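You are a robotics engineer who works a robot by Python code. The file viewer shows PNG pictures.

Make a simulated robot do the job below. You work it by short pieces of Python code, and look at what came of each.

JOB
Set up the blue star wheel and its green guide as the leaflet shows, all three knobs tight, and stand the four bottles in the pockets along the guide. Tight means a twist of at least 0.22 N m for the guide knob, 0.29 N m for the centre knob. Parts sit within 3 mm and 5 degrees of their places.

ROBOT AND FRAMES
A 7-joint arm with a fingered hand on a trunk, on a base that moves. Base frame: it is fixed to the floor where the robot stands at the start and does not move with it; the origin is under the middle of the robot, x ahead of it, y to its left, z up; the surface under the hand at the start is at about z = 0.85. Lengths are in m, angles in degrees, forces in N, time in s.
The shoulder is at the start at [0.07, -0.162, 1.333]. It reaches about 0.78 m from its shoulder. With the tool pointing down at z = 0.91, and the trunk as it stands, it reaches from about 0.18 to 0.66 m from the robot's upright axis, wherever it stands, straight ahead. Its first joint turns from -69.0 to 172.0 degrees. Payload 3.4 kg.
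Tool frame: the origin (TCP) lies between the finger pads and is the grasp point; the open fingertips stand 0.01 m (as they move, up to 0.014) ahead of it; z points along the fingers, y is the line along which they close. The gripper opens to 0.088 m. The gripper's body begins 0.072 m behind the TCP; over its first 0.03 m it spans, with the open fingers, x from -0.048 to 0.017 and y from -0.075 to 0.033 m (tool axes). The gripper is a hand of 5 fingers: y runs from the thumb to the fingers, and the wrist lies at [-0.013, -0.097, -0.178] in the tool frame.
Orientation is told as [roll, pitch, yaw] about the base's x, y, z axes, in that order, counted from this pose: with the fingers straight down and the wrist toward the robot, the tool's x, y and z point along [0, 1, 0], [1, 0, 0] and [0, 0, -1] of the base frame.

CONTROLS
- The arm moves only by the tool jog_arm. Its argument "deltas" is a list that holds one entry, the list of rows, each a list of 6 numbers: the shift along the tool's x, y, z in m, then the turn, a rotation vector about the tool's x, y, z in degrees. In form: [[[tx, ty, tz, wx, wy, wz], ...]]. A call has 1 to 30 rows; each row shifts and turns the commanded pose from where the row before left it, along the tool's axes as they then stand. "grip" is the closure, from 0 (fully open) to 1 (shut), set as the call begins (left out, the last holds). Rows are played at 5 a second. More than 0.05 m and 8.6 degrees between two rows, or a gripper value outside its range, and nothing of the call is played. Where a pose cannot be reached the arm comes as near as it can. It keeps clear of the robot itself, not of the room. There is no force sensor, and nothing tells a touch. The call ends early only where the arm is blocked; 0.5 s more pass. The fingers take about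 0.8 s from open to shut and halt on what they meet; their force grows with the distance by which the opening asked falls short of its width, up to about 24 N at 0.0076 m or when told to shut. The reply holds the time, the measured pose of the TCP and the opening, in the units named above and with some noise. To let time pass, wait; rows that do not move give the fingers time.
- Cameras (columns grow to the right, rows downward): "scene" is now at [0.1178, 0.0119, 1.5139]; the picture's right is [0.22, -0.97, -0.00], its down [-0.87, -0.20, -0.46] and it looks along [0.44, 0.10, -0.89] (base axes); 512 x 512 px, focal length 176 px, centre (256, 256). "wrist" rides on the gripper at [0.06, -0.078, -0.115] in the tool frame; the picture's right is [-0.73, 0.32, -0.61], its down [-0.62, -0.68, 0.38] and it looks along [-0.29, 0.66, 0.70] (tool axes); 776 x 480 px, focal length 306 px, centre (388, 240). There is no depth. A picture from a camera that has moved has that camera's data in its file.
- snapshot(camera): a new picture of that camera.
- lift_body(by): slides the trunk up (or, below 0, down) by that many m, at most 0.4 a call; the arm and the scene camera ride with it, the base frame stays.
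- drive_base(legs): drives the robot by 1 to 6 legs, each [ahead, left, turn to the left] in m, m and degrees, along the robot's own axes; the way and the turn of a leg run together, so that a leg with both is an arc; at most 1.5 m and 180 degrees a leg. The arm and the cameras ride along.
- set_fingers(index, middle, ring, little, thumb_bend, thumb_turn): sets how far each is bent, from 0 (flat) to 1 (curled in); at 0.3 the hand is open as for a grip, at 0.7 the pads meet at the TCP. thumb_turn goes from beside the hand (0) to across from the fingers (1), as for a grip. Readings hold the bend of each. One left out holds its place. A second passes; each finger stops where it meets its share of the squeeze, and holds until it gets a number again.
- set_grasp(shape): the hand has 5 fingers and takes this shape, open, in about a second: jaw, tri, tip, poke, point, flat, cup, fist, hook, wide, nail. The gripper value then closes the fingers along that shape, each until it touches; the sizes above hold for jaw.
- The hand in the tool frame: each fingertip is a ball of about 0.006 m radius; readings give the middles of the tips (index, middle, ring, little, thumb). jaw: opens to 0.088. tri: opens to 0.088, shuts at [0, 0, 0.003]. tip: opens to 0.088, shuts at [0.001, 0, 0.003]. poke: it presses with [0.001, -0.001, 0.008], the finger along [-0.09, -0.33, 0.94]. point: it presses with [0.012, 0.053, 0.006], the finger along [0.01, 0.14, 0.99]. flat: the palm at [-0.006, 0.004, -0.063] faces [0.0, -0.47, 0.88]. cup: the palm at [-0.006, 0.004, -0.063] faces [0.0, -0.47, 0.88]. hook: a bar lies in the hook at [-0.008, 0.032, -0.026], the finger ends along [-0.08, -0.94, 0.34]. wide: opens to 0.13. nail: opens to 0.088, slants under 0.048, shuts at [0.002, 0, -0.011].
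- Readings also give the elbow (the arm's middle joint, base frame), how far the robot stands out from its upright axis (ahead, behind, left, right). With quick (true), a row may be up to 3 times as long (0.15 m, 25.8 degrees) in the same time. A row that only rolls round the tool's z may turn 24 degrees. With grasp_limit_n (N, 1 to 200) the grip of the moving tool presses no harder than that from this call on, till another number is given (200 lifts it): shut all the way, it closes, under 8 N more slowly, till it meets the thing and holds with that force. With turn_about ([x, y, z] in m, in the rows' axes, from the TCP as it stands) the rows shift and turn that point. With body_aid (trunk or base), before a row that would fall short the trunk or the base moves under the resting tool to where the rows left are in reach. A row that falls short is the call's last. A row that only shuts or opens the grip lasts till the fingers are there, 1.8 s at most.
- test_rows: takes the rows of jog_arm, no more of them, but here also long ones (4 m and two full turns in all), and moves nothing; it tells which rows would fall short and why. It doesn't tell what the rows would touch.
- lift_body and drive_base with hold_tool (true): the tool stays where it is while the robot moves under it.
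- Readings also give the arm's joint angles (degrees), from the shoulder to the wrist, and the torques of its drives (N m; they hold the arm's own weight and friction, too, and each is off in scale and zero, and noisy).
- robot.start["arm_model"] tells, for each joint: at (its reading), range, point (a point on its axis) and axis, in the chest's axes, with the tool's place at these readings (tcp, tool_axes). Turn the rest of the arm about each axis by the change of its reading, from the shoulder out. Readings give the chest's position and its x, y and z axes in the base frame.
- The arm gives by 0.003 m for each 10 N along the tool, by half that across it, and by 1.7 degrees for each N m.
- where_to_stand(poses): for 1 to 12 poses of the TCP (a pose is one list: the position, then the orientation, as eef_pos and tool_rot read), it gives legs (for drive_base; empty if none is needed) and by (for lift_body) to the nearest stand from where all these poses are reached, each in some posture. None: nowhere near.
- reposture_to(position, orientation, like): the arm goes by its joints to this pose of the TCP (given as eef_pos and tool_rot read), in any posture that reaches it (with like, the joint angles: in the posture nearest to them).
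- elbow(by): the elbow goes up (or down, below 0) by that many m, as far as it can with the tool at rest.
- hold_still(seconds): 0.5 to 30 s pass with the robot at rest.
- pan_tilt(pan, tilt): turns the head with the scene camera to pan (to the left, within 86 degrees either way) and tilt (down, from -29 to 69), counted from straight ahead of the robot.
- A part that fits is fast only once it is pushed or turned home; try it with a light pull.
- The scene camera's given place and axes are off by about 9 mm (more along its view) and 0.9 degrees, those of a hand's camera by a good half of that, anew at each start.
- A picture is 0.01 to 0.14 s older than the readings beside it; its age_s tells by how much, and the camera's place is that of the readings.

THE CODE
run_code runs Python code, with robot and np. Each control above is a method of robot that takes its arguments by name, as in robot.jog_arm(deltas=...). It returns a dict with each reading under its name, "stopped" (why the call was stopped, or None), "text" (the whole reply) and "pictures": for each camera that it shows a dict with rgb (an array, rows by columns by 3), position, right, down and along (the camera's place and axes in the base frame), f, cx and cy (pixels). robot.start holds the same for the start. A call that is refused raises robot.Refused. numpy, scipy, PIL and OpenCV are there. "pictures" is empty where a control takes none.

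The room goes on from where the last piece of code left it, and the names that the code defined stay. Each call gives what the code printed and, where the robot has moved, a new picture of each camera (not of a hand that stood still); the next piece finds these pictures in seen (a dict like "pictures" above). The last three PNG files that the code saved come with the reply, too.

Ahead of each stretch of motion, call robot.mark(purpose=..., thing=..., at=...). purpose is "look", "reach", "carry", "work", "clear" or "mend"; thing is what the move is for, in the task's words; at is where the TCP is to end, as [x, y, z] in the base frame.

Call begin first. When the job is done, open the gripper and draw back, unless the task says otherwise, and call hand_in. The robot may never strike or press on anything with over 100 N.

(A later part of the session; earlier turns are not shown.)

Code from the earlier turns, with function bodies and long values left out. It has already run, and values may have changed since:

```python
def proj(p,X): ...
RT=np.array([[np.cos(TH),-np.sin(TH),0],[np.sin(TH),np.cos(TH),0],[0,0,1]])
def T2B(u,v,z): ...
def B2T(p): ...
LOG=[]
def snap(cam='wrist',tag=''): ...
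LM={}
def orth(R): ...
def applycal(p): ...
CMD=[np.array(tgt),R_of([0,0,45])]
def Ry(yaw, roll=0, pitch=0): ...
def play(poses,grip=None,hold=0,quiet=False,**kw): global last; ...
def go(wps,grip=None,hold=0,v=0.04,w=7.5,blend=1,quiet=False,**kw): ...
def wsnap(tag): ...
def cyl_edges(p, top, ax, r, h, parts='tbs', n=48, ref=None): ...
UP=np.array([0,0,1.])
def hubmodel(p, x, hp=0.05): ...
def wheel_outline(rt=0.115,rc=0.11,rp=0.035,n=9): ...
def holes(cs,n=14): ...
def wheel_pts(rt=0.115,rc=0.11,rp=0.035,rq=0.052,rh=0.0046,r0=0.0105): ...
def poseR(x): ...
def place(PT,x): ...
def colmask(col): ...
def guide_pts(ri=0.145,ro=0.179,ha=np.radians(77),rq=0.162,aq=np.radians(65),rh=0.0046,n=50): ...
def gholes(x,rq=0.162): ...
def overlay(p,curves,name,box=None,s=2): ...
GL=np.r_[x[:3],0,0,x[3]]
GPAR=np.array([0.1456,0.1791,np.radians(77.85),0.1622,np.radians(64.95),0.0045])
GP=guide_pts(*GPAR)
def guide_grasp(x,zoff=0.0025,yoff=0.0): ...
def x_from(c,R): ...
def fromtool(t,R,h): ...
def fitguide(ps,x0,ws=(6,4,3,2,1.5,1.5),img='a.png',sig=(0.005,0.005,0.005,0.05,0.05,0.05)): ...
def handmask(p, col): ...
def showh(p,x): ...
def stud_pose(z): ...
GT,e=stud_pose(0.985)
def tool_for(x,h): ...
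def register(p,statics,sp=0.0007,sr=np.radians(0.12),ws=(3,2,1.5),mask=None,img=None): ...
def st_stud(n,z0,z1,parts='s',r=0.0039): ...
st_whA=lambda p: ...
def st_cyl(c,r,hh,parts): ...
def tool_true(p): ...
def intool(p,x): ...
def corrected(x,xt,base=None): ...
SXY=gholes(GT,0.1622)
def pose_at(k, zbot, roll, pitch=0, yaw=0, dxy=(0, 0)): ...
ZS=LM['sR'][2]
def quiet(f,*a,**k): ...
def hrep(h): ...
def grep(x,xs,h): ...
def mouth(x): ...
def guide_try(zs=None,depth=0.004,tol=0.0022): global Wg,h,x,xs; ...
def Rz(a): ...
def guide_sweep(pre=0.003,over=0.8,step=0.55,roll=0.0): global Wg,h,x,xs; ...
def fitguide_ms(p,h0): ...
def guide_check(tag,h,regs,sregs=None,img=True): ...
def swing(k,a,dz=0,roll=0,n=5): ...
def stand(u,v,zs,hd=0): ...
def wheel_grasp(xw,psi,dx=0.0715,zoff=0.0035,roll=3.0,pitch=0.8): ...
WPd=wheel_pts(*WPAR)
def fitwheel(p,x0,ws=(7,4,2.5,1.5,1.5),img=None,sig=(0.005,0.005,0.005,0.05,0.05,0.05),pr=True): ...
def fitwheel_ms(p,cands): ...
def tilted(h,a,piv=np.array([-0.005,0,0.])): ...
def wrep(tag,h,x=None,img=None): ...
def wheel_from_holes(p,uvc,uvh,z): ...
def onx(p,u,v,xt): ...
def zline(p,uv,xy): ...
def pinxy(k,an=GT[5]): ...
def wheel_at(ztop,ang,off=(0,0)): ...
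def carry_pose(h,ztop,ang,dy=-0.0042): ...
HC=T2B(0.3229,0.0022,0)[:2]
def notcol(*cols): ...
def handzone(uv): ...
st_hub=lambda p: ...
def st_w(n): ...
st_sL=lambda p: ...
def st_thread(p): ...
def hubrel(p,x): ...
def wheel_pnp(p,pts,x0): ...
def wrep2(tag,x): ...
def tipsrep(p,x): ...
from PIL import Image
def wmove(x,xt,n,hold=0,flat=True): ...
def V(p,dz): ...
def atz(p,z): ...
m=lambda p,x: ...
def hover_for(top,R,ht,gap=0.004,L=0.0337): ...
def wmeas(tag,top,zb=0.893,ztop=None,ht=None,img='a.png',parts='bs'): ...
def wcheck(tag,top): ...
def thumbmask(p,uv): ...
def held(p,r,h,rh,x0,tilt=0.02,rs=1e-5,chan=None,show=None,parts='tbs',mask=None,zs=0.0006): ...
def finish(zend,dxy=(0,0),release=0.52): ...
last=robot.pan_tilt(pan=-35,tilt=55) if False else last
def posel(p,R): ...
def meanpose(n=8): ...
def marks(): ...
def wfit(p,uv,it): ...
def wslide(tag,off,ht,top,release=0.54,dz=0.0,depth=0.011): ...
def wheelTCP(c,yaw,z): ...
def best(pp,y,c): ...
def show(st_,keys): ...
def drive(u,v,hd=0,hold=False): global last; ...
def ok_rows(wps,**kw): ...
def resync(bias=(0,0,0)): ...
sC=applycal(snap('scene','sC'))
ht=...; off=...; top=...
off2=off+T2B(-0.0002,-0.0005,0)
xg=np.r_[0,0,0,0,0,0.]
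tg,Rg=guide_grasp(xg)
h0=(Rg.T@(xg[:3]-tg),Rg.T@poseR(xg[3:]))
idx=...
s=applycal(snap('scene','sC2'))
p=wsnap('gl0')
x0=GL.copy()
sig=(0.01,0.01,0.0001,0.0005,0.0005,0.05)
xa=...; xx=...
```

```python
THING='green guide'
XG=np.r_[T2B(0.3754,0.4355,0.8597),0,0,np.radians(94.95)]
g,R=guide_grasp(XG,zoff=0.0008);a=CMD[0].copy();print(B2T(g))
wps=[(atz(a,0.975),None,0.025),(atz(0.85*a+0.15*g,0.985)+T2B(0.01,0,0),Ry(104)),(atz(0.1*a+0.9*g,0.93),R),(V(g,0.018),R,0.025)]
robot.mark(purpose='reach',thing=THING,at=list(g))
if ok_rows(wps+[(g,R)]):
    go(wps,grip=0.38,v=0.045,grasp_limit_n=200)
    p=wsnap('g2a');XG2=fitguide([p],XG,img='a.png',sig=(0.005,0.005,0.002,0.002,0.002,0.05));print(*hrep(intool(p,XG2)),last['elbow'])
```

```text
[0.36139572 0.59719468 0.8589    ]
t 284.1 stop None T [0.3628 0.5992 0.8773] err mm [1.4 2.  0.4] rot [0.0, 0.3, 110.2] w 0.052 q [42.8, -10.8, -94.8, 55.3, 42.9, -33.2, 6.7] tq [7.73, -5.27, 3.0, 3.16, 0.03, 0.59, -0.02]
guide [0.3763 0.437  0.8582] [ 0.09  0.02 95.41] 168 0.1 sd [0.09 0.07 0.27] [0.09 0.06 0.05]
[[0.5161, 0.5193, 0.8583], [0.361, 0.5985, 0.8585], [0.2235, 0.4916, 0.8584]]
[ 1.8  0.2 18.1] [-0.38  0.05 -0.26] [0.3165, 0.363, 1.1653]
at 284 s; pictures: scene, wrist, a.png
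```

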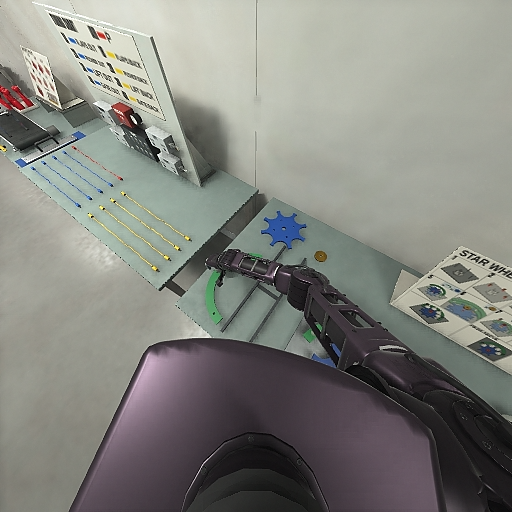

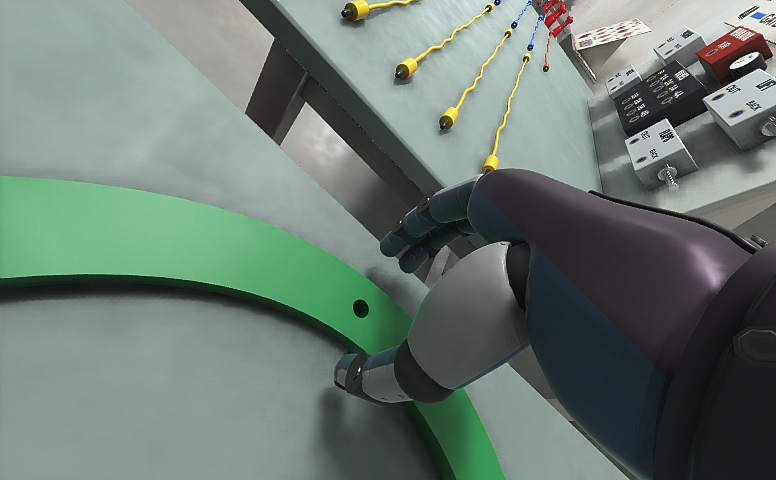

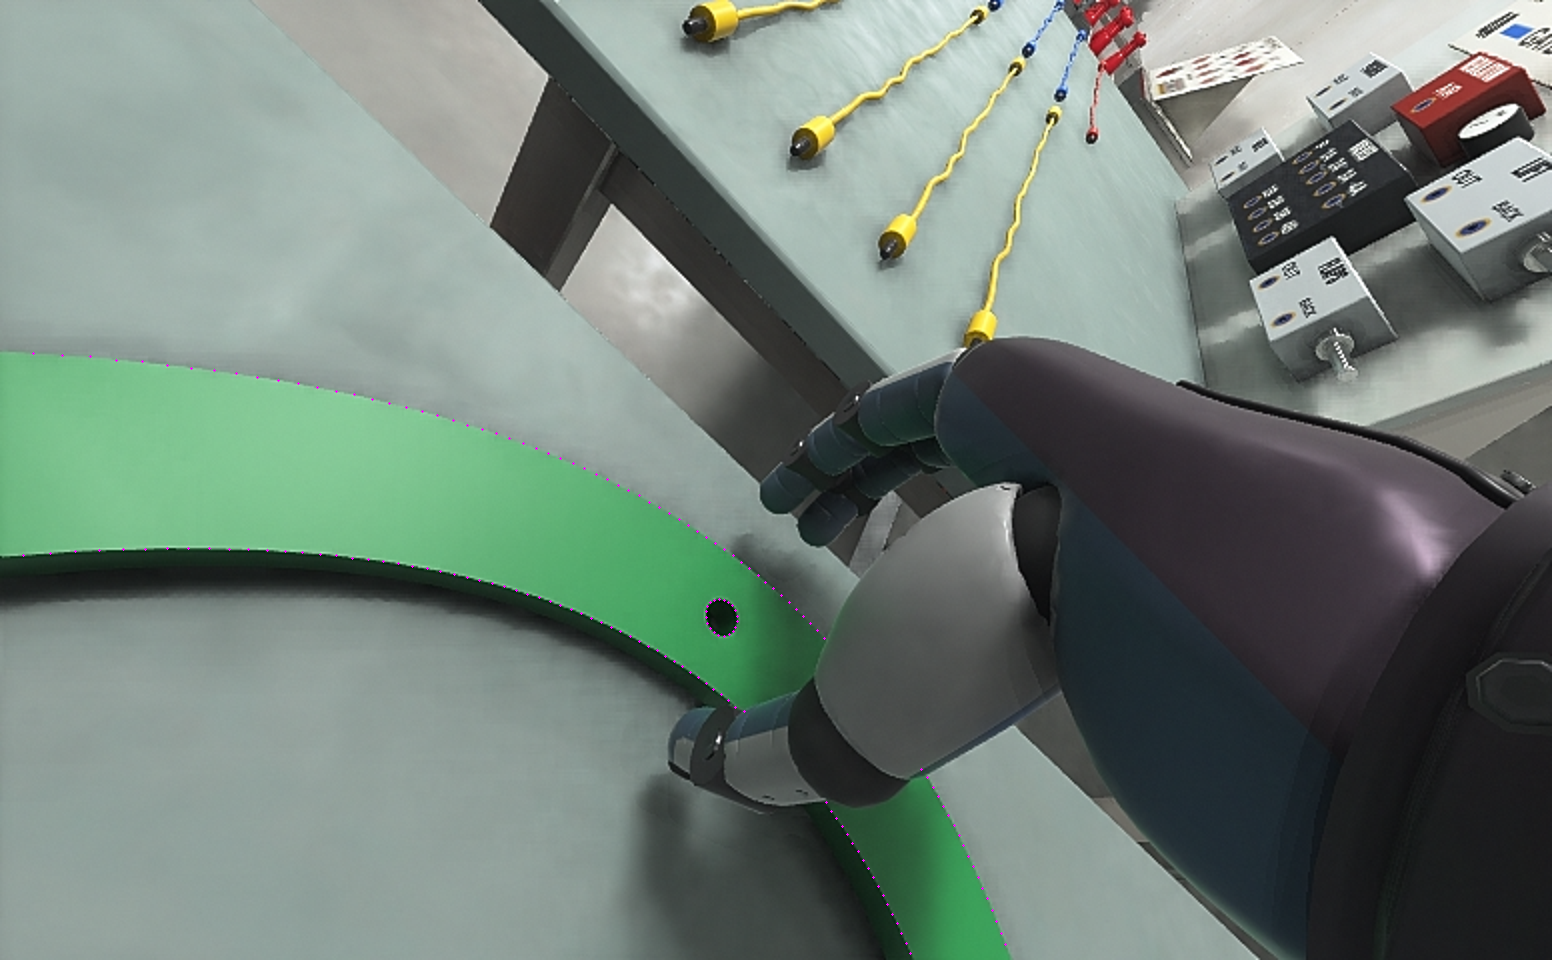

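```python
hg=intool(p,XG2)
g=CMD[0]+CMD[1]@np.array([0.0014,0.0007,0.0189])
go([(g,None)],v=0.009)
play([],grip=0.675,hold=1);print(last['bend'],last['fingertips'])
p=wsnap('g2b');x,n=fitguide_ms(p,h0);hg=intool(p,x);print(n,*hrep(hg),B2T(x[:3]).round(4),np.degrees(x[3:]).round(2))
```

```text
t 285.4 stop None T [0.361  0.5997 0.8586] err mm [1.1 1.9 0.6] rot [-0.2, -0.1, 110.1] w 0.0519 q [41.2, -13.1, -95.5, 48.6, 45.2, -29.1, 2.8] tq [5.79, -3.62, 2.0, 2.47, 0.01, 0.01, 0.04]
t 286.1 stop None T [0.36   0.5991 0.8596] err mm [0.1 1.4 1.6] rot [0.0, 0.0, 110.2] w 0.0337 q [41.3, -13.1, -95.5, 48.6, 45.5, -29.3, 2.7] tq [6.83, -4.02, 1.91, 1.77, -0.08, 0.03, -0.07]
[0.56, 0.56, 0.96, 0.97, 0.57, 1.0] [[0.0067, 0.0224, 0.0022], [-0.0071, 0.0217, 0.0019], [-0.0205, -0.0063, -0.0484], [-0.0306, -0.0068, -0.0526], [-0.0002, -0.019, 0.0024]]
152 [-0.2 -0.6  0.9] [-0.17  0.03 -0.3 ] [0.3763 0.4374 0.8587] [ 0.13 -0.01 95.45]
at 286 s; pictures: scene, wrist
```

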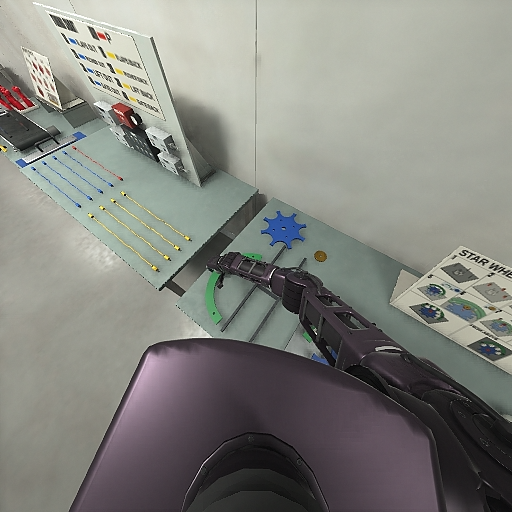

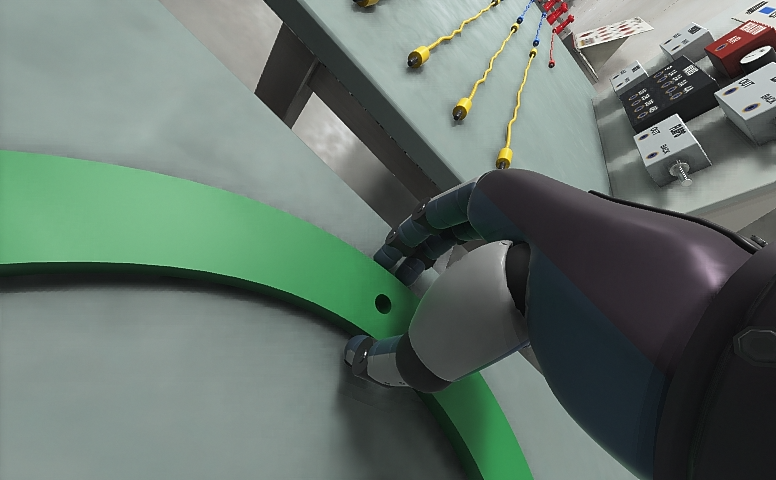

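```python
p2=wsnap('g2c')
A=Image.fromarray(p['rgb']).crop((320,220,460,400)).resize((700,900),Image.BICUBIC);B=Image.fromarray(p2['rgb']).crop((320,220,460,400)).resize((700,900),Image.BICUBIC)
q=LOG[28];C=Image.fromarray(q['rgb']).crop((320,220,460,400)).resize((700,900),Image.BICUBIC)
M=Image.new('RGB',(2100,900));M.paste(A,(0,0));M.paste(B,(700,0));M.paste(C,(1400,0));M.save('a.png')
```

```text
at 286 s; pictures: none, as the robot has not moved
```

View a.png

```text
The path a.png is not an absolute path, it should start with `/`. Maybe you meant /a.png?
```

```python
M.resize((1400,600)).save('cmp.png')
import os;print(os.getcwd())
```

```text
/workdir/runs/start0
at 286 s; pictures: cmp.png
```

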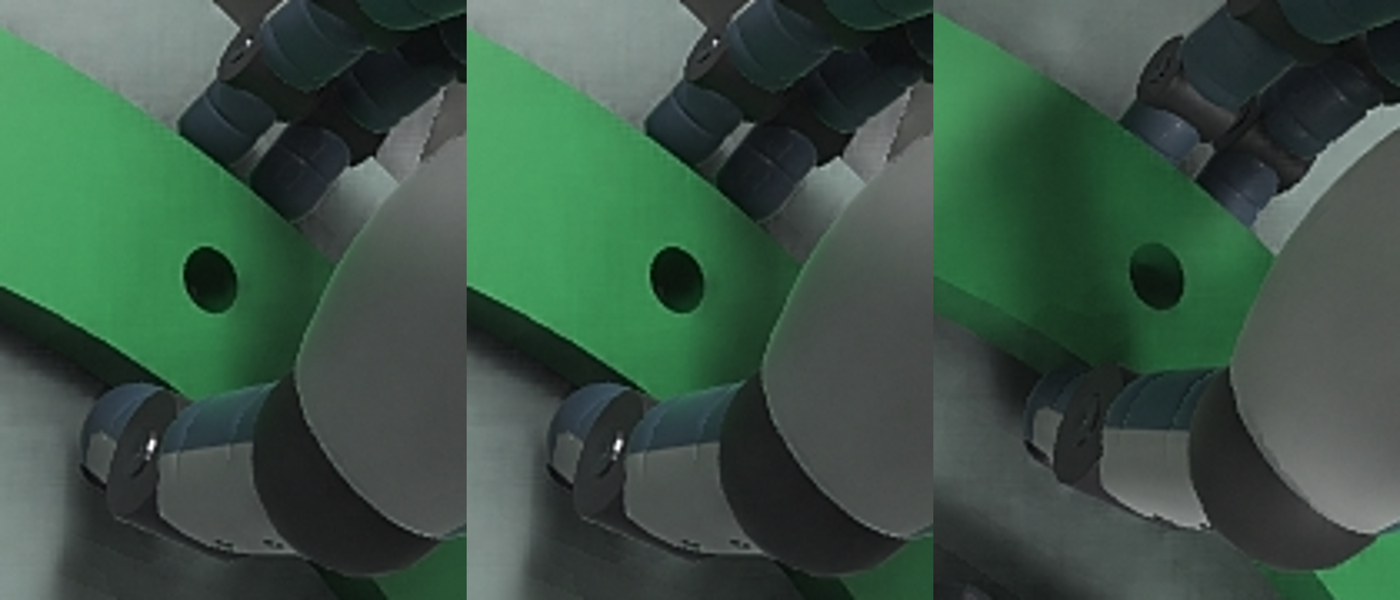

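```python
def fcmp(ps,name='cmp.png'):
    M=Image.new('RGB',(467*len(ps),600))
    for j,q in enumerate(ps):M.paste(Image.fromarray(q['rgb']).crop((320,220,460,400)).resize((467,600),Image.BICUBIC),(467*j,0))
    M.save(name)
play([],grip=0.715,hold=2);print(last['bend'],last['fingertips'])
p3=wsnap('g2d');x,n=fitguide_ms(p3,h0);hg=intool(p3,x);print(n,*hrep(hg),B2T(x[:3]).round(4),np.degrees(x[3:]).round(2))
fcmp([p2,p3,LOG[28]])
```

```text
t 287.0 stop None T [0.3593 0.5992 0.8596] err mm [-0.6  1.4  1.6] rot [0.0, -0.1, 110.2] w 0.0292 q [41.2, -13.1, -95.5, 48.6, 45.5, -29.2, 2.8] tq [6.47, -3.76, 1.78, 1.89, -0.14, -0.08, -0.03]
[0.56, 0.56, 1.0, 1.0, 0.57, 1.0] [[0.0071, 0.0212, 0.0034], [-0.0078, 0.0216, 0.0025], [-0.0205, -0.0061, -0.0527], [-0.0309, -0.0064, -0.0577], [-0.0002, -0.019, 0.0024]]
140 [0.  2.  0.7] [ 0.  0. -0.] [0.3735 0.4401 0.8586] [ 0.1   0.03 95.11]
at 287 s; pictures: scene, wrist, cmp.png
```

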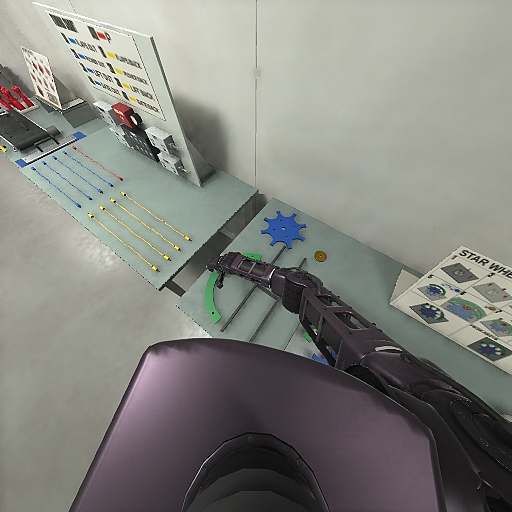

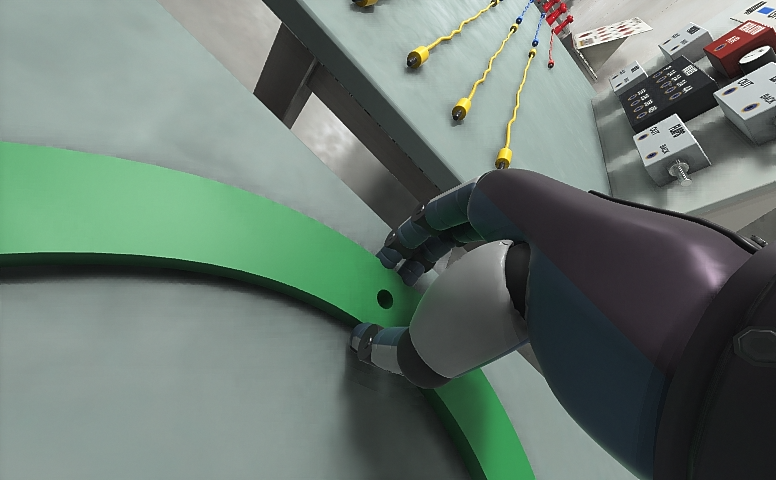

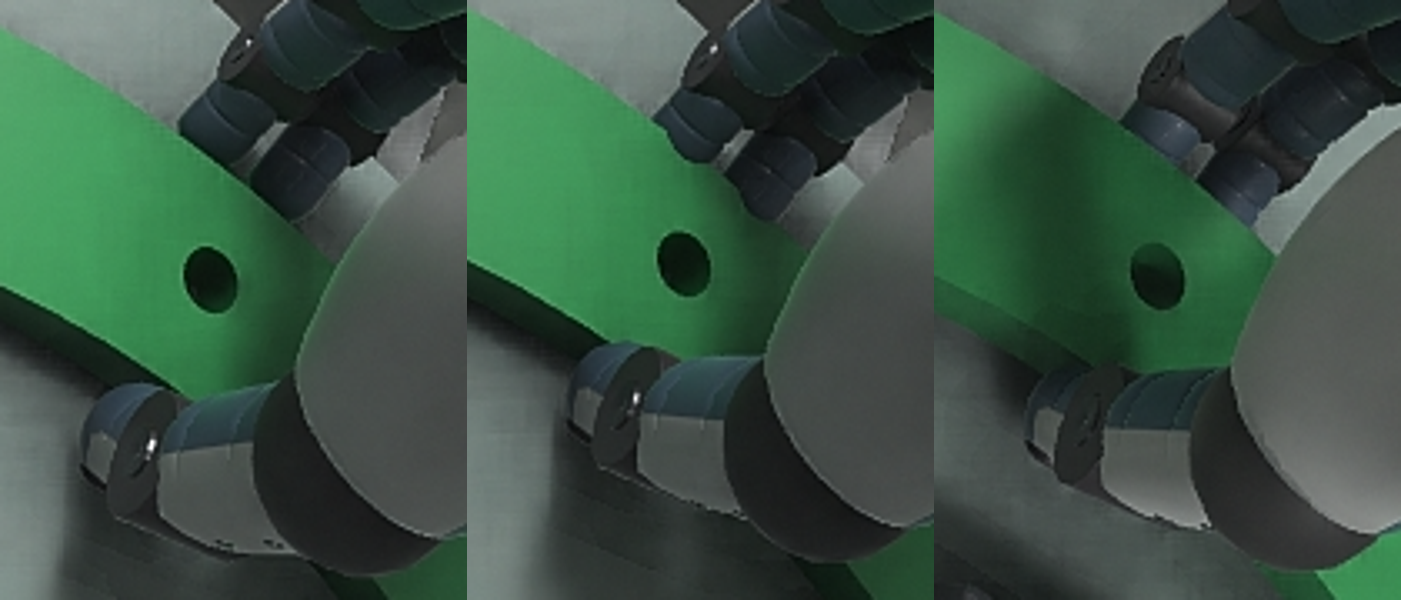

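```python
xq=pose_at(1,0.9546+0.006,0);tq,Rq=tool_for(xq,hg)
robot.mark(purpose='carry',thing=THING,at=list(tq))
go([(V(CMD[0],0.008),None,0.005),(V(CMD[0],0.045),None)],v=0.018);print(last['bend'],last['fingertips'])
p=wsnap('g2e');x,n=fitguide_ms(p,hg);hg=intool(p,x);print(n,*hrep(hg),B2T(x[:3]).round(4),np.degrees(x[3:]).round(2),p.get('age_s'))
fcmp([p3,p,LOG[28]])
```

```text
t 288.7 stop None T [0.3605 0.5991 0.9004] err mm [ 0.6  1.3 -2.6] rot [-0.1, 0.0, 110.2] w 0.0277 q [44.0, -8.5, -92.8, 63.0, 39.8, -38.6, 10.4] tq [8.66, -5.17, 3.64, 3.44, 0.03, 0.68, -0.02]
[0.56, 0.57, 1.0, 1.0, 0.58, 1.0] [[0.007, 0.0204, 0.0042], [-0.007, 0.0209, 0.0028], [-0.0205, -0.0038, -0.0552], [-0.0309, -0.0048, -0.0596], [0.0002, -0.019, 0.002]]
140 [-0.6  0.9  1.8] [-1.71  0.1  -0.4 ] [0.3767 0.4388 0.8941] [ 1.7   0.1  95.49] 0.104
at 289 s; pictures: scene, wrist, cmp.png
```

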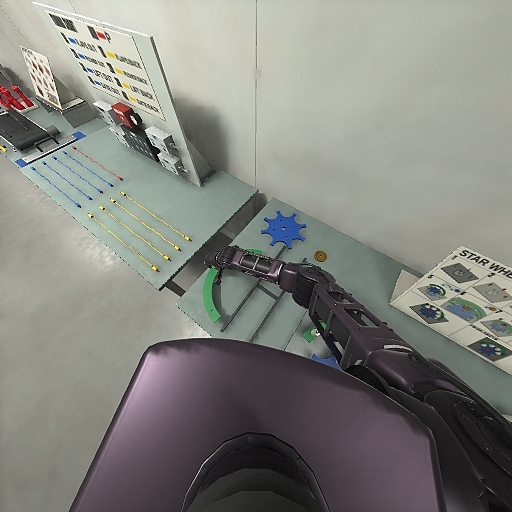

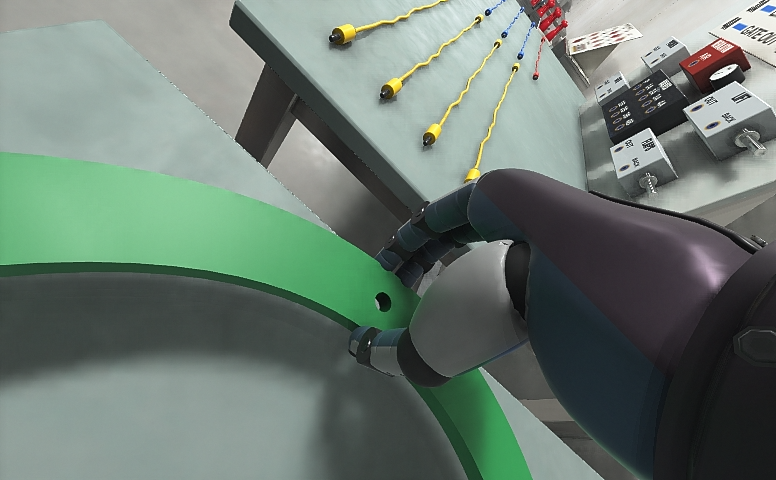

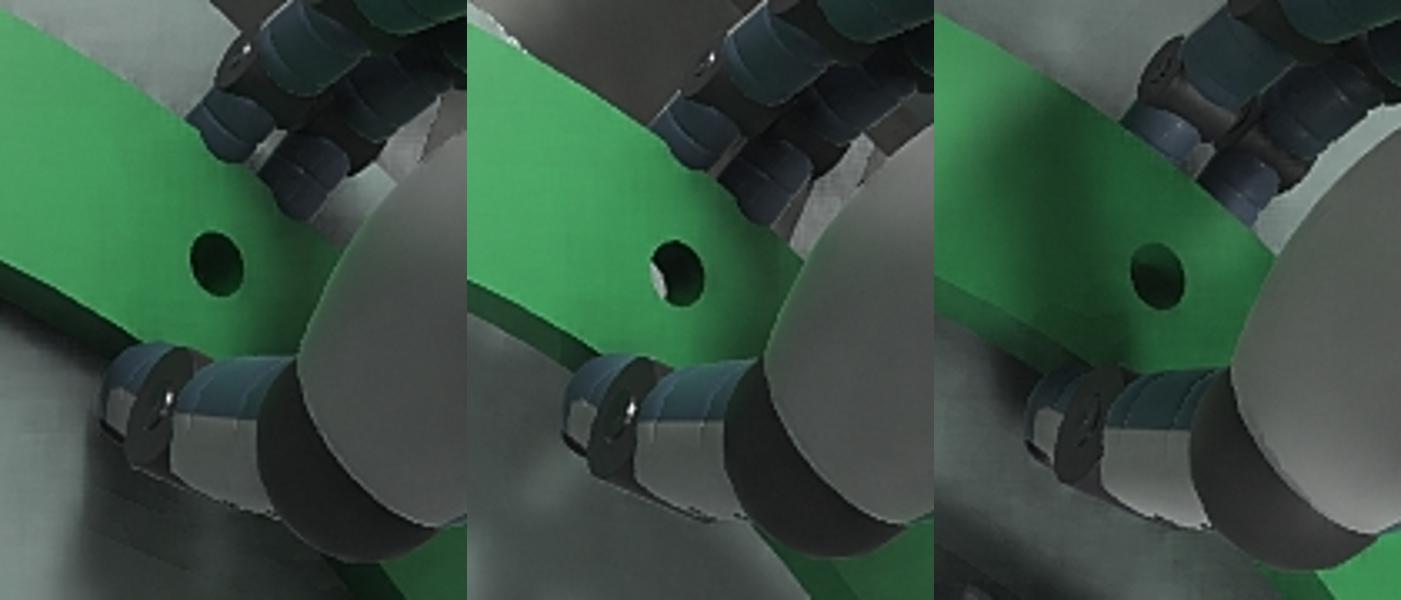

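```python
xq=pose_at(1,0.9546+0.007,0);tq,Rq=tool_for(xq,hg);print(B2T(tq),posel(tq,Rq))
Rl=lambda y:Rz(y-(posel(tq,Rq)[5]-15))@Rq
wps=[(T2B(0.40,0.55,0.955),Rl(86)),(T2B(0.535,0.29,0.995),Rl(43)),(T2B(0.497,0.04,0.992),Rl(4)),(tq,Rq,0.018)]
if ok_rows(wps):
    go(wps,v=0.042,w=7);print(last['bend'],last['fingertips'],last['elbow'])
    p=wsnap('g2f');x,n=fitguide_ms(p,hg);hg=intool(p,x);print(n,*hrep(hg),np.degrees(x[3:]).round(2),(mouth(x)*1e3).round(1).tolist())
    overlay(p,[proj(p,place(GP,x)[0])],'a.png',s=2)
```

```text
[0.48363278 0.00532068 0.97344866] [0.465776297332377, 0.1303127570052142, 0.9734486571294777, -0.10155181918790095, 1.7086691748344798, 15.561000227052126]
t 293.1 stop None T [0.4816 0.0055 0.9735] err mm [-2.   0.2  0.1] rot [-0.1, 2.0, 15.3] w 0.0281 q [2.3, 90.1, -71.0, 130.9, -13.9, -54.8, 119.3] tq [2.28, 8.78, 2.58, 2.71, -0.3, -0.25, -0.03]
[0.57, 0.57, 1.0, 1.0, 0.59, 1.0] [[0.0073, 0.0201, 0.0029], [-0.007, 0.0209, 0.0028], [-0.0205, -0.0038, -0.0552], [-0.0309, -0.0048, -0.0596], [0.0002, -0.0193, 0.0026]] [0.4041, -0.0695, 1.3546]
142 [-0.3  0.7  2.1] [-4.19  0.61 -0.28] [ 0.44 -2.23  0.64] [[-2.1, 1.2, 1.9], [-1.4, 0.6, 20.2], [-0.5, 1.2, 4.0]]
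at 293 s; pictures: scene, wrist, a.png
```

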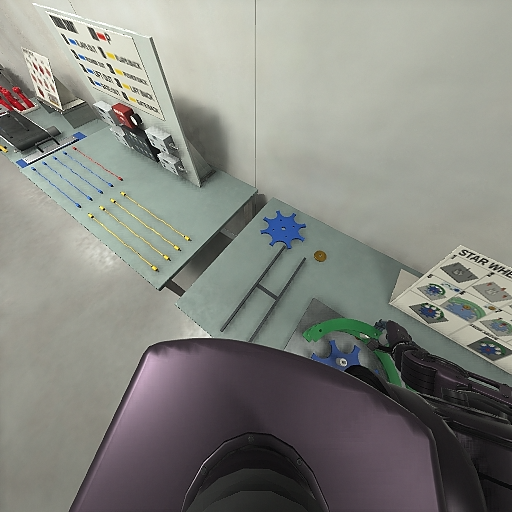

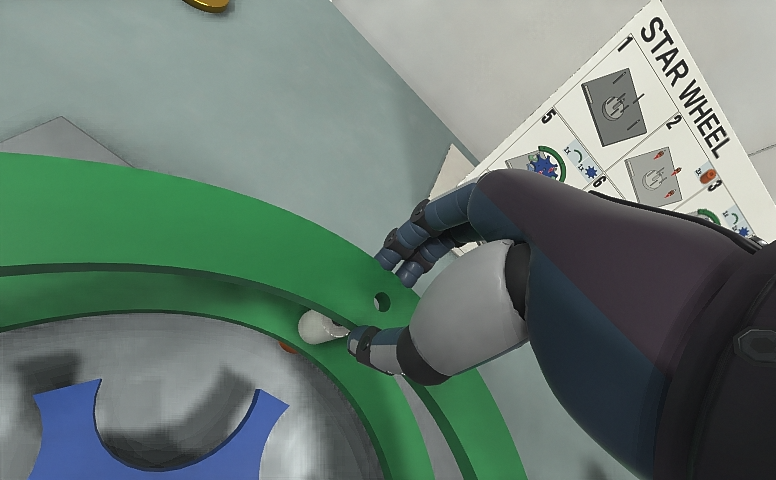

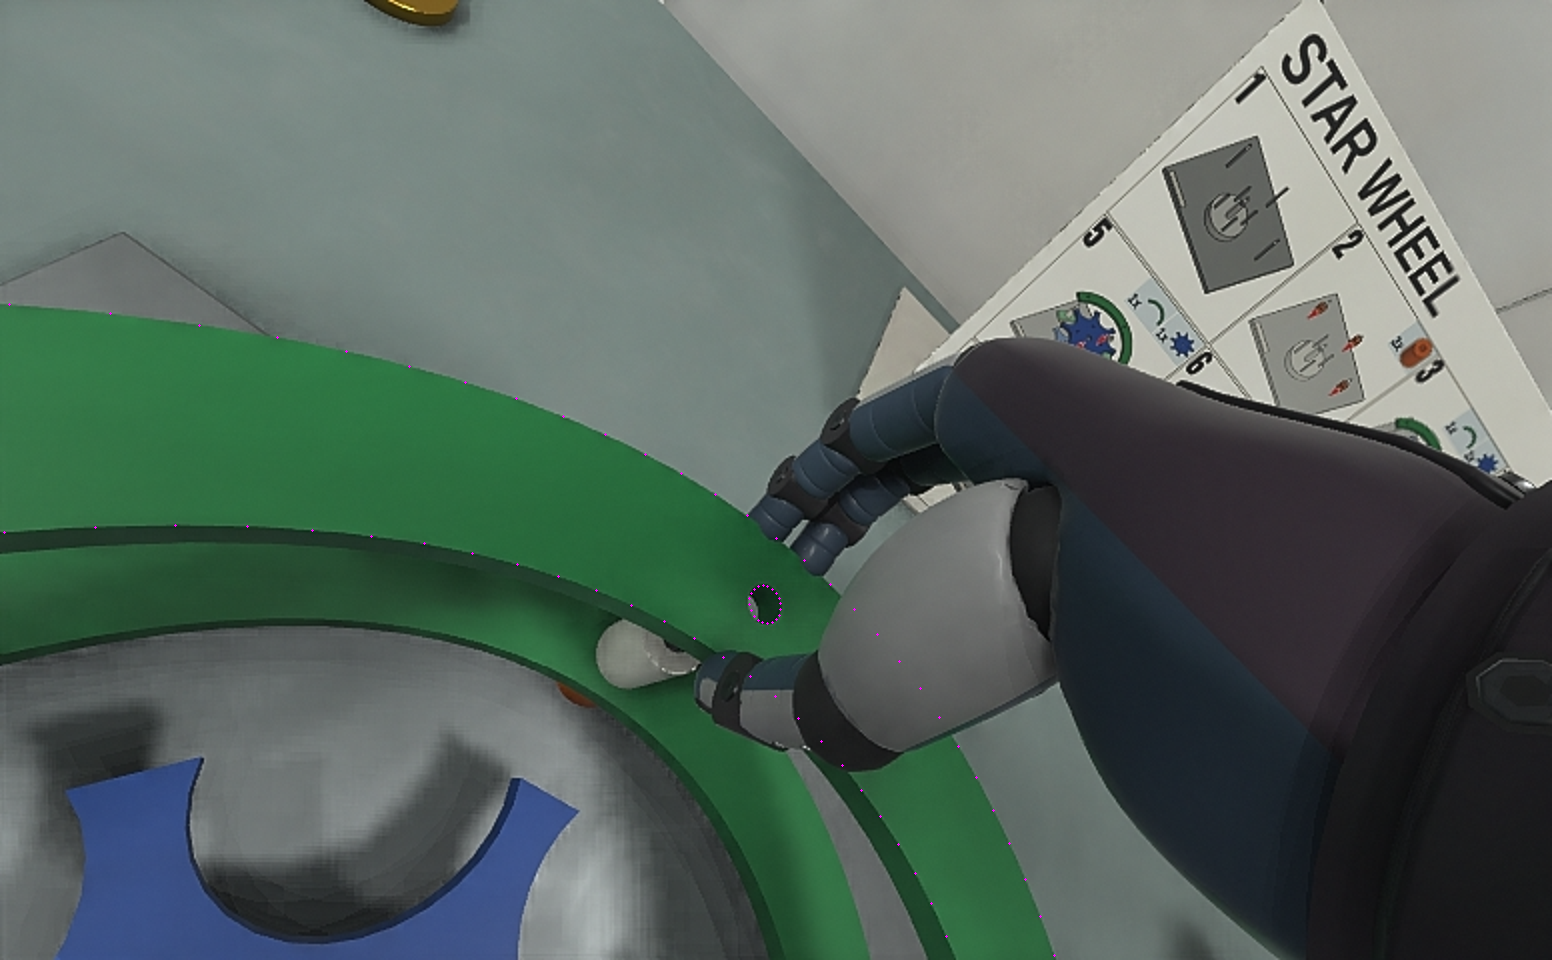

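```python
print((SXY@RT).round(4).tolist(),B2T(LM['plFL']))
XW1=np.r_[HC,0.893,0,0,np.radians(90.96)]
XG1=pose_at(1,0.883,0,dxy=(0,0.0005))
def st_wheel1(p): return place(WPd,XW1)
def st_gin(p):
    a=np.radians(np.r_[np.linspace(-30,-12,12),np.linspace(12,50,40)]);R=poseR(XG1[3:6])
    return XG1[:3]+np.c_[0.1456*np.cos(a),0.1456*np.sin(a),0*a]@R.T,np.c_[-np.sin(a),np.cos(a),0*a]@R.T
def st_ws(xy): return lambda p:cyl_edges(p,np.r_[xy[:2],0.9264],UP,0.01097,0.0334,'bs',n=48)
def st_plate(p):
    c=LM['plFL'];R=Rz(15+0.96);s_=np.linspace(0.004,0.04,10)[:,None]
    return np.vstack([c-s_*R[:,0],c-s_*R[:,1]]),np.vstack([np.tile(R[:,0],(10,1)),np.tile(R[:,1],(10,1))])
nh=lambda p,uv:~handzone(uv)
for nm,regs in(('all',[st_wheel1,st_gin,st_ws(SXY[1]),st_plate]),('nowheel',[st_gin,st_ws(SXY[1]),st_plate]),('wheel',[st_wheel1])):
    register(p,regs,mask=nh,img='a.png' if nm=='all' else None);t,R=tool_true(p);x=fromtool(t,R,hg);print(nm,np.degrees(x[3:]).round(2),(mouth(x)*1e3).round(1).tolist())
s=applycal(snap('scene','g2fs'));c=proj(s,np.r_[GT[:2],0.95]+T2B(0.08,0.03,0))
overlay(s,[proj(s,place(GP,x)[0]),proj(s,SXY*[1,1,0]+[0,0,ZS])],'b.png',(int(c[0]-70),int(c[1]-50),int(c[0]+70),int(c[1]+60)),9)
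```

```text
[[0.3934, -0.1438, 0.9665], [0.4845, 0.0047, 0.9665], [0.3885, 0.1501, 0.9665]] [0.51312845 0.20325201 0.86123297]
g2f reg [0.11 1.78 3.69] [-1.05  0.26 -0.52] 119 0.21
all [-0.63 -1.96  0.14] [[-3.4, 3.5, 8.7], [-1.3, 2.2, 23.9], [0.8, 3.5, 5.5]]
g2f reg [ 2.96 -0.93  0.06] [ 0.15  1.49 -0.47] 104 0.17
nowheel [ 0.58 -0.74  0.17] [[-0.8, 1.0, 3.9], [1.3, -0.3, 20.2], [3.3, 1.1, 6.9]]
g2f reg [-0.1   0.26  0.26] [-0.    0.01  0.3 ] 24 0.11
wheel [ 0.45 -2.21  0.94] [[-1.5, 1.0, 2.2], [-1.5, 0.9, 20.5], [-1.4, 1.0, 4.3]]
at 293 s; pictures: a.png, b.png
```

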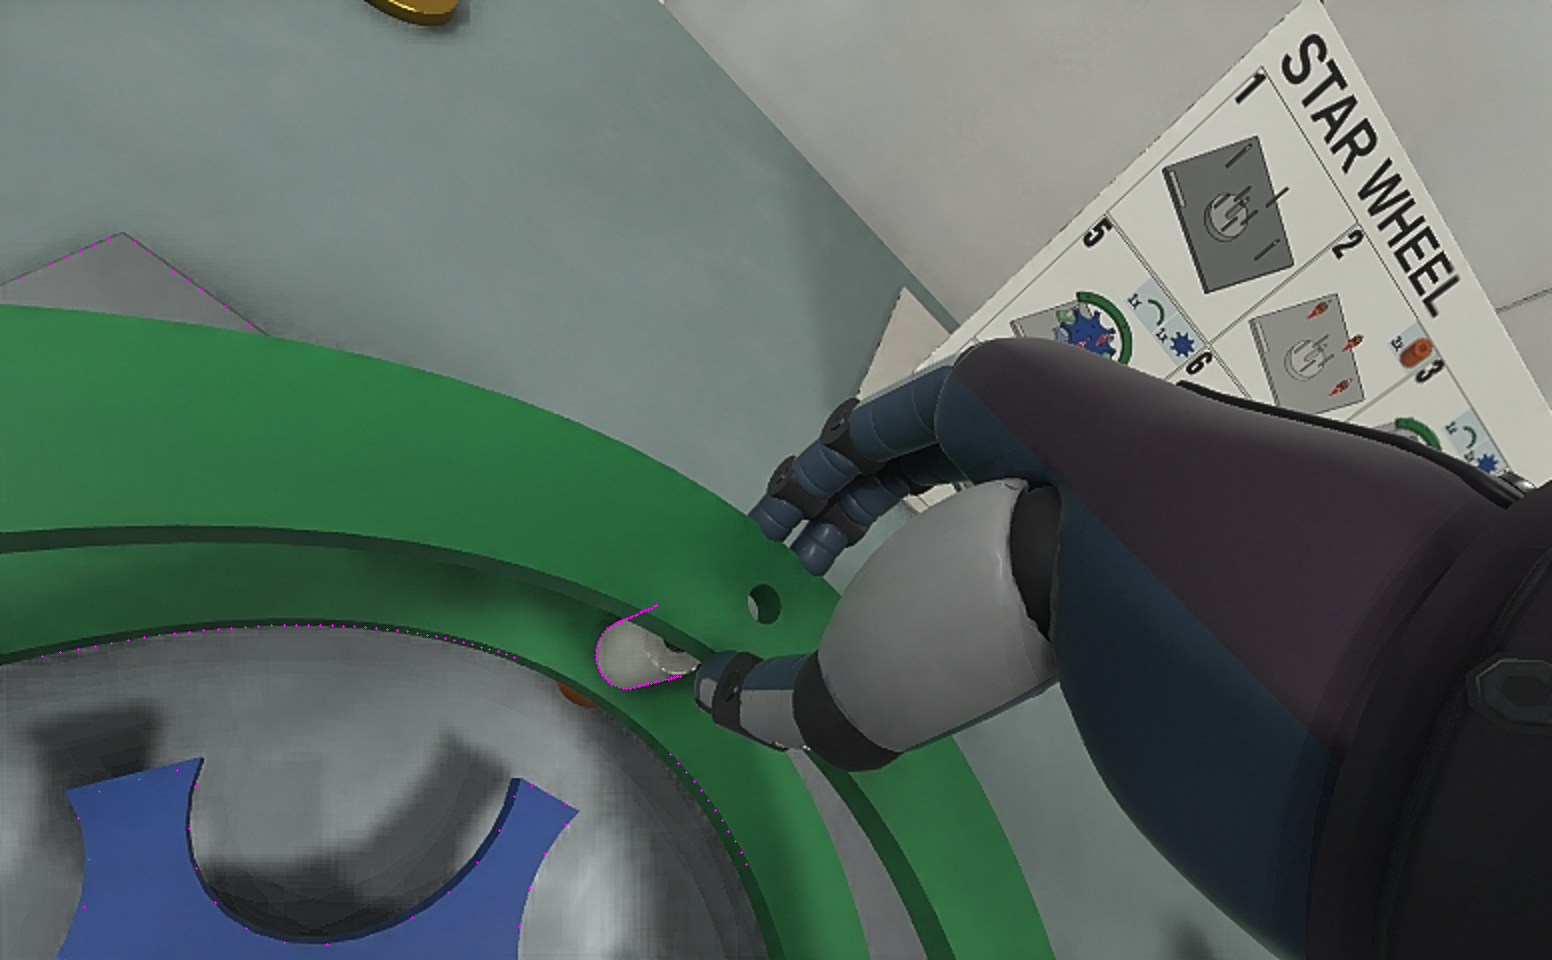

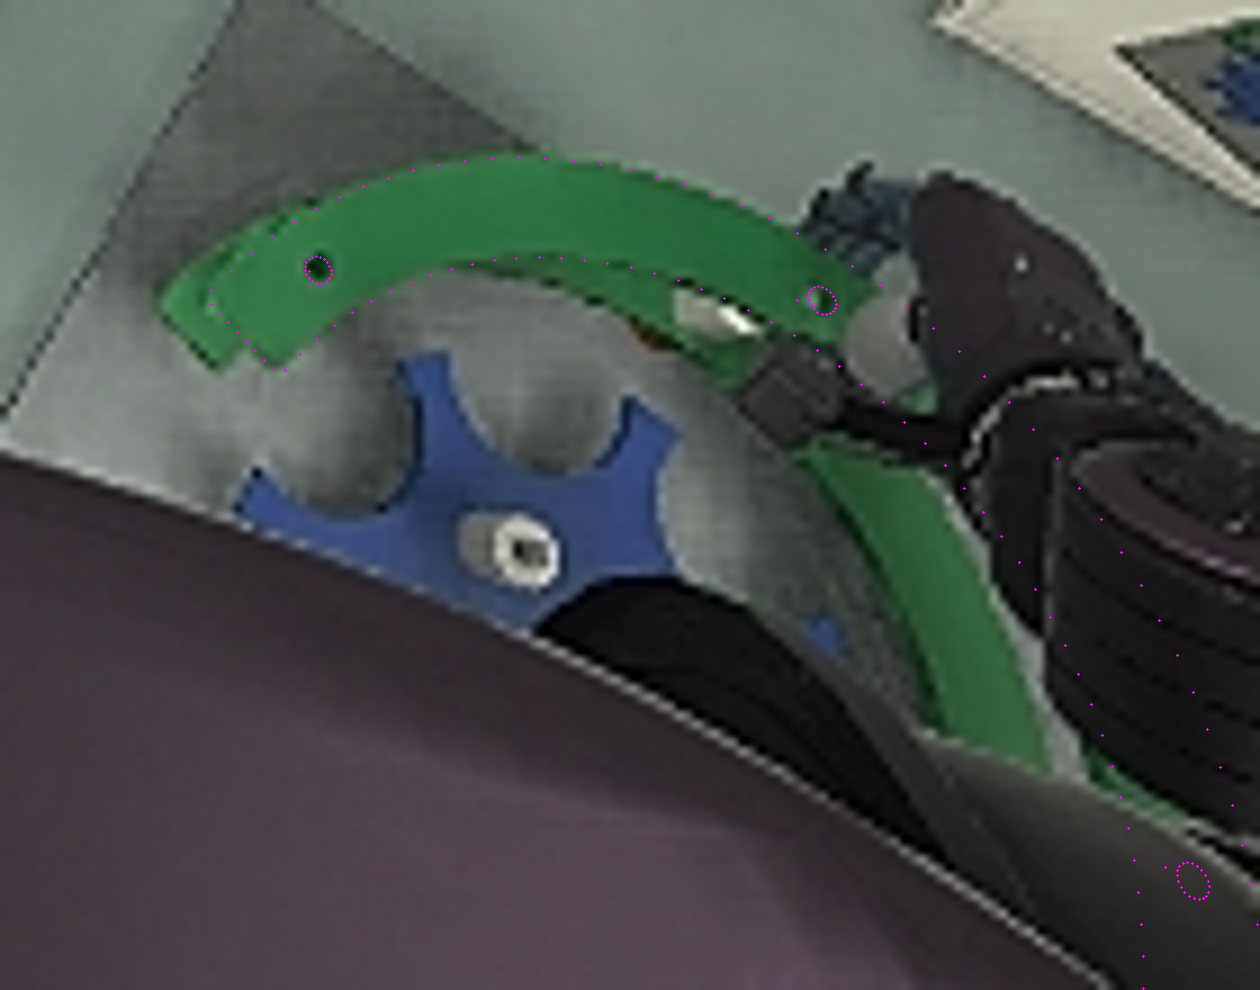

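```python
def st_gin(p):
    a=np.radians(np.r_[np.linspace(-30,-12,8),np.linspace(12,50,20)]);R=poseR(XG1[3:6])
    return XG1[:3]+np.c_[0.1456*np.cos(a),0.1456*np.sin(a),0*a-0.01]@R.T,np.c_[-np.sin(a),np.cos(a),0*a]@R.T
def st_ws(xy): return lambda p:cyl_edges(p,np.r_[xy[:2],0.9264],UP,0.01097,0.0334,'b',n=40)
for nm,regs in(('all',[st_wheel1,st_gin,st_ws(SXY[1]),st_plate]),('nowheel',[st_gin,st_ws(SXY[1]),st_plate]),('nospacer',[st_wheel1,st_gin,st_plate]),('guide',[st_gin])):
    register(p,regs,mask=nh,sp=0.0004,sr=np.radians(0.06),img='a.png' if nm=='all' else None);t,R=tool_true(p);x=fromtool(t,R,hg);print(nm,np.degrees(x[3:]).round(2),(mouth(x)*1e3).round(1).tolist())
```

```text
g2f reg [-3.55  0.65  1.85] [-0.62 -2.15  0.02] 84 0.32
all [-0.17 -4.38  0.68] [[-4.9, 1.6, 2.0], [-4.5, 1.2, 22.1], [-3.5, 1.6, 0.8]]
g2f reg [-0.08 -1.06  0.86] [ 0.01 -0.01  0.03] 54 0.2
nowheel [ 0.46 -2.24  0.67] [[-2.1, 0.1, 2.7], [-1.5, -0.4, 21.0], [-0.7, 0.1, 4.9]]
g2f reg [-3.47  0.51  1.64] [-0.57 -2.07 -0.02] 63 0.19
nospacer [-0.13 -4.3   0.65] [[-5.0, 1.5, 1.8], [-4.4, 1.0, 21.9], [-3.3, 1.6, 0.9]]
g2f reg [ 0.02 -1.06  0.36] [-0.01 -0.    0.01] 23 0.11
guide [ 0.43 -2.23  0.65] [[-2.1, 0.1, 2.3], [-1.4, -0.4, 20.6], [-0.5, 0.1, 4.4]]
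at 293 s; pictures: a.png
```

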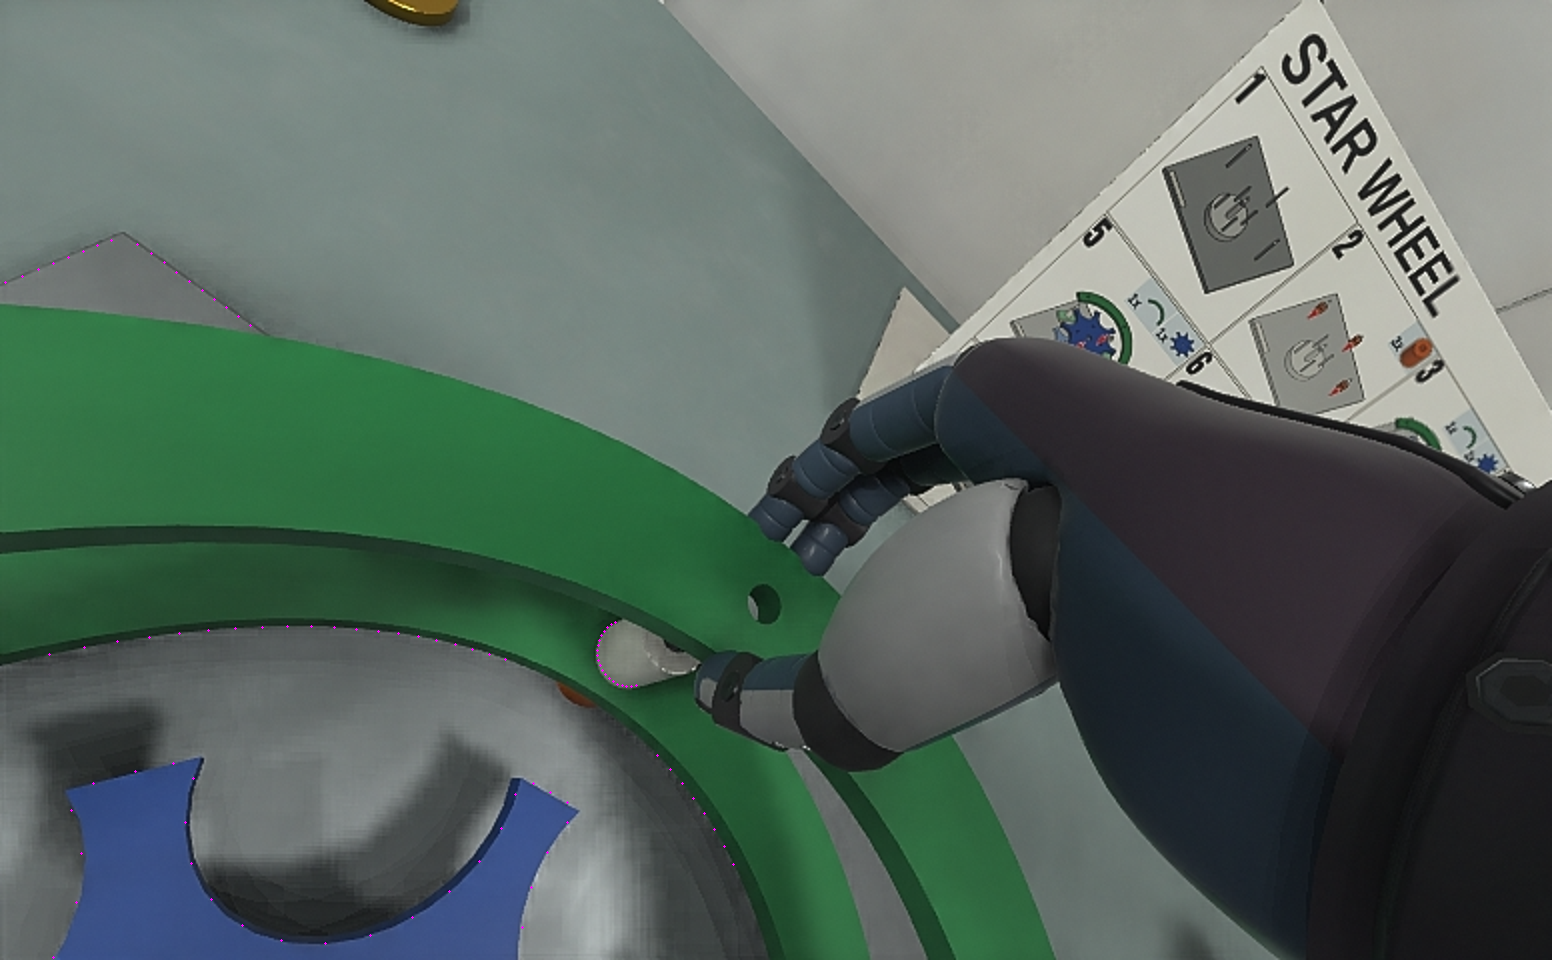

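```python
GREG=[st_gin,st_ws(SXY[1]),st_plate]
def gmeas(tag,hg):
    p=wsnap(tag);x,n=fitguide_ms(p,hg);hg=intool(p,x);m0=mouth(x)
    register(p,GREG,mask=nh,sp=0.0004,sr=np.radians(0.06),ws=(2.5,1.5,1.5));t,R=tool_true(p);x=fromtool(t,R,hg)
    print(n,*hrep(hg),np.degrees(x[3:]).round(2),'raw',(m0*1e3).round(1).tolist(),'reg',(mouth(x)*1e3).round(1).tolist());return p,x,hg
register(p,GREG,mask=nh,sp=0.0004,sr=np.radians(0.06));t,R=tool_true(p);x=fromtool(t,R,hg);x[:3]+=T2B(0,0.0004,-0.0004)
x1=pose_at(0,ZS+0.002,0,pitch=-0.7,dxy=(0.0001,0.0005));x2=x1.copy();x2[2]-=0.0065
b=(CMD[0].copy(),CMD[1].copy());A1=corrected(x,x1,b);A2=corrected(x,x2,b);print(B2T(A1[0]-b[0])*1e3)
play([((b[0]+A1[0])/2,orth(b[1]+A1[1])),A1,A1,(A1[0]*0.7+0.3*A2[0],A1[1]),(A1[0]*0.35+0.65*A2[0],A1[1]),A2])
p,x,hg=gmeas('g2g',hg)
```

```text
g2f reg [-0.08 -1.06  0.86] [ 0.01 -0.01  0.03] 54 0.2
[ 1.86005116  0.60637221 -3.97635384]
t 294.6 stop None T [0.4847 0.0072 0.9626] err mm [-0.8  1.3 -0.4] rot [-0.5, 3.2, 16.0] w 0.0274 q [2.7, 88.3, -70.5, 128.6, -11.8, -53.4, 116.8] tq [1.58, 8.89, 2.33, 2.47, -0.42, -0.21, 0.02]
g2g reg [ 0.05 -0.37  0.64] [ 0.01 -0.01  0.02] 52 0.23
145 [-0.2  0.8  2.5] [-3.28 -0.75 -0.2 ] [-1.26 -0.15  1.2 ] raw [[0.8, 1.3, -1.3], [0.2, 1.6, 9.2], [-0.3, 1.2, -7.9]] reg [[0.9, 0.9, -0.7], [0.3, 1.2, 9.8], [-0.3, 0.8, -7.2]]
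at 295 s; pictures: scene, wrist
```

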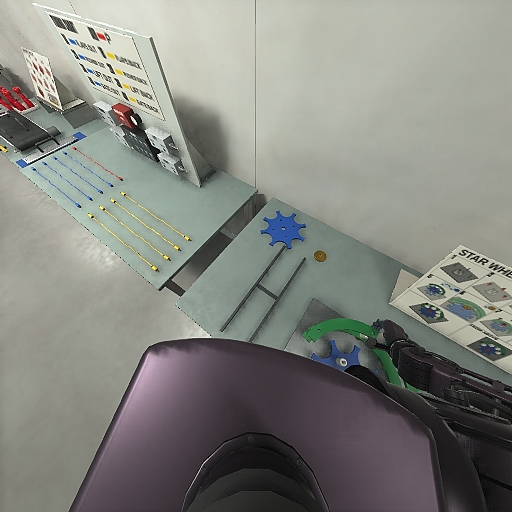

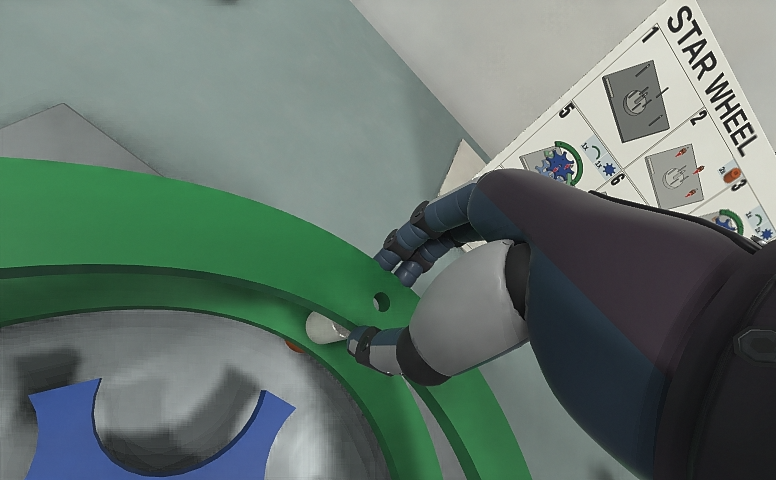

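```python
swing(2,-0.45,n=3)
p,x,hg=gmeas('g2h',hg)
```

```text
t 295.7 stop None T [0.4838 0.0056 0.9632] err mm [-0.5  0.4  0.2] rot [-0.4, 3.2, 15.4] w 0.0272 q [2.5, 88.3, -70.7, 128.7, -12.1, -53.7, 117.6] tq [1.48, 9.67, 2.1, 2.86, -0.45, -0.11, 0.07]
g2h reg [-0.08 -0.53  0.25] [ 0.03 -0.02  0.01] 52 0.21
145 [-0.3  0.8  2.5] [-3.5  -0.17 -0.29] [-0.53 -0.4   0.71] raw [[-0.9, 1.2, -4.0], [-0.2, 0.7, 8.8], [0.5, 1.2, -6.9]] reg [[-0.9, 0.6, -3.8], [-0.3, 0.2, 9.0], [0.4, 0.6, -6.6]]
at 296 s; pictures: scene, wrist
```

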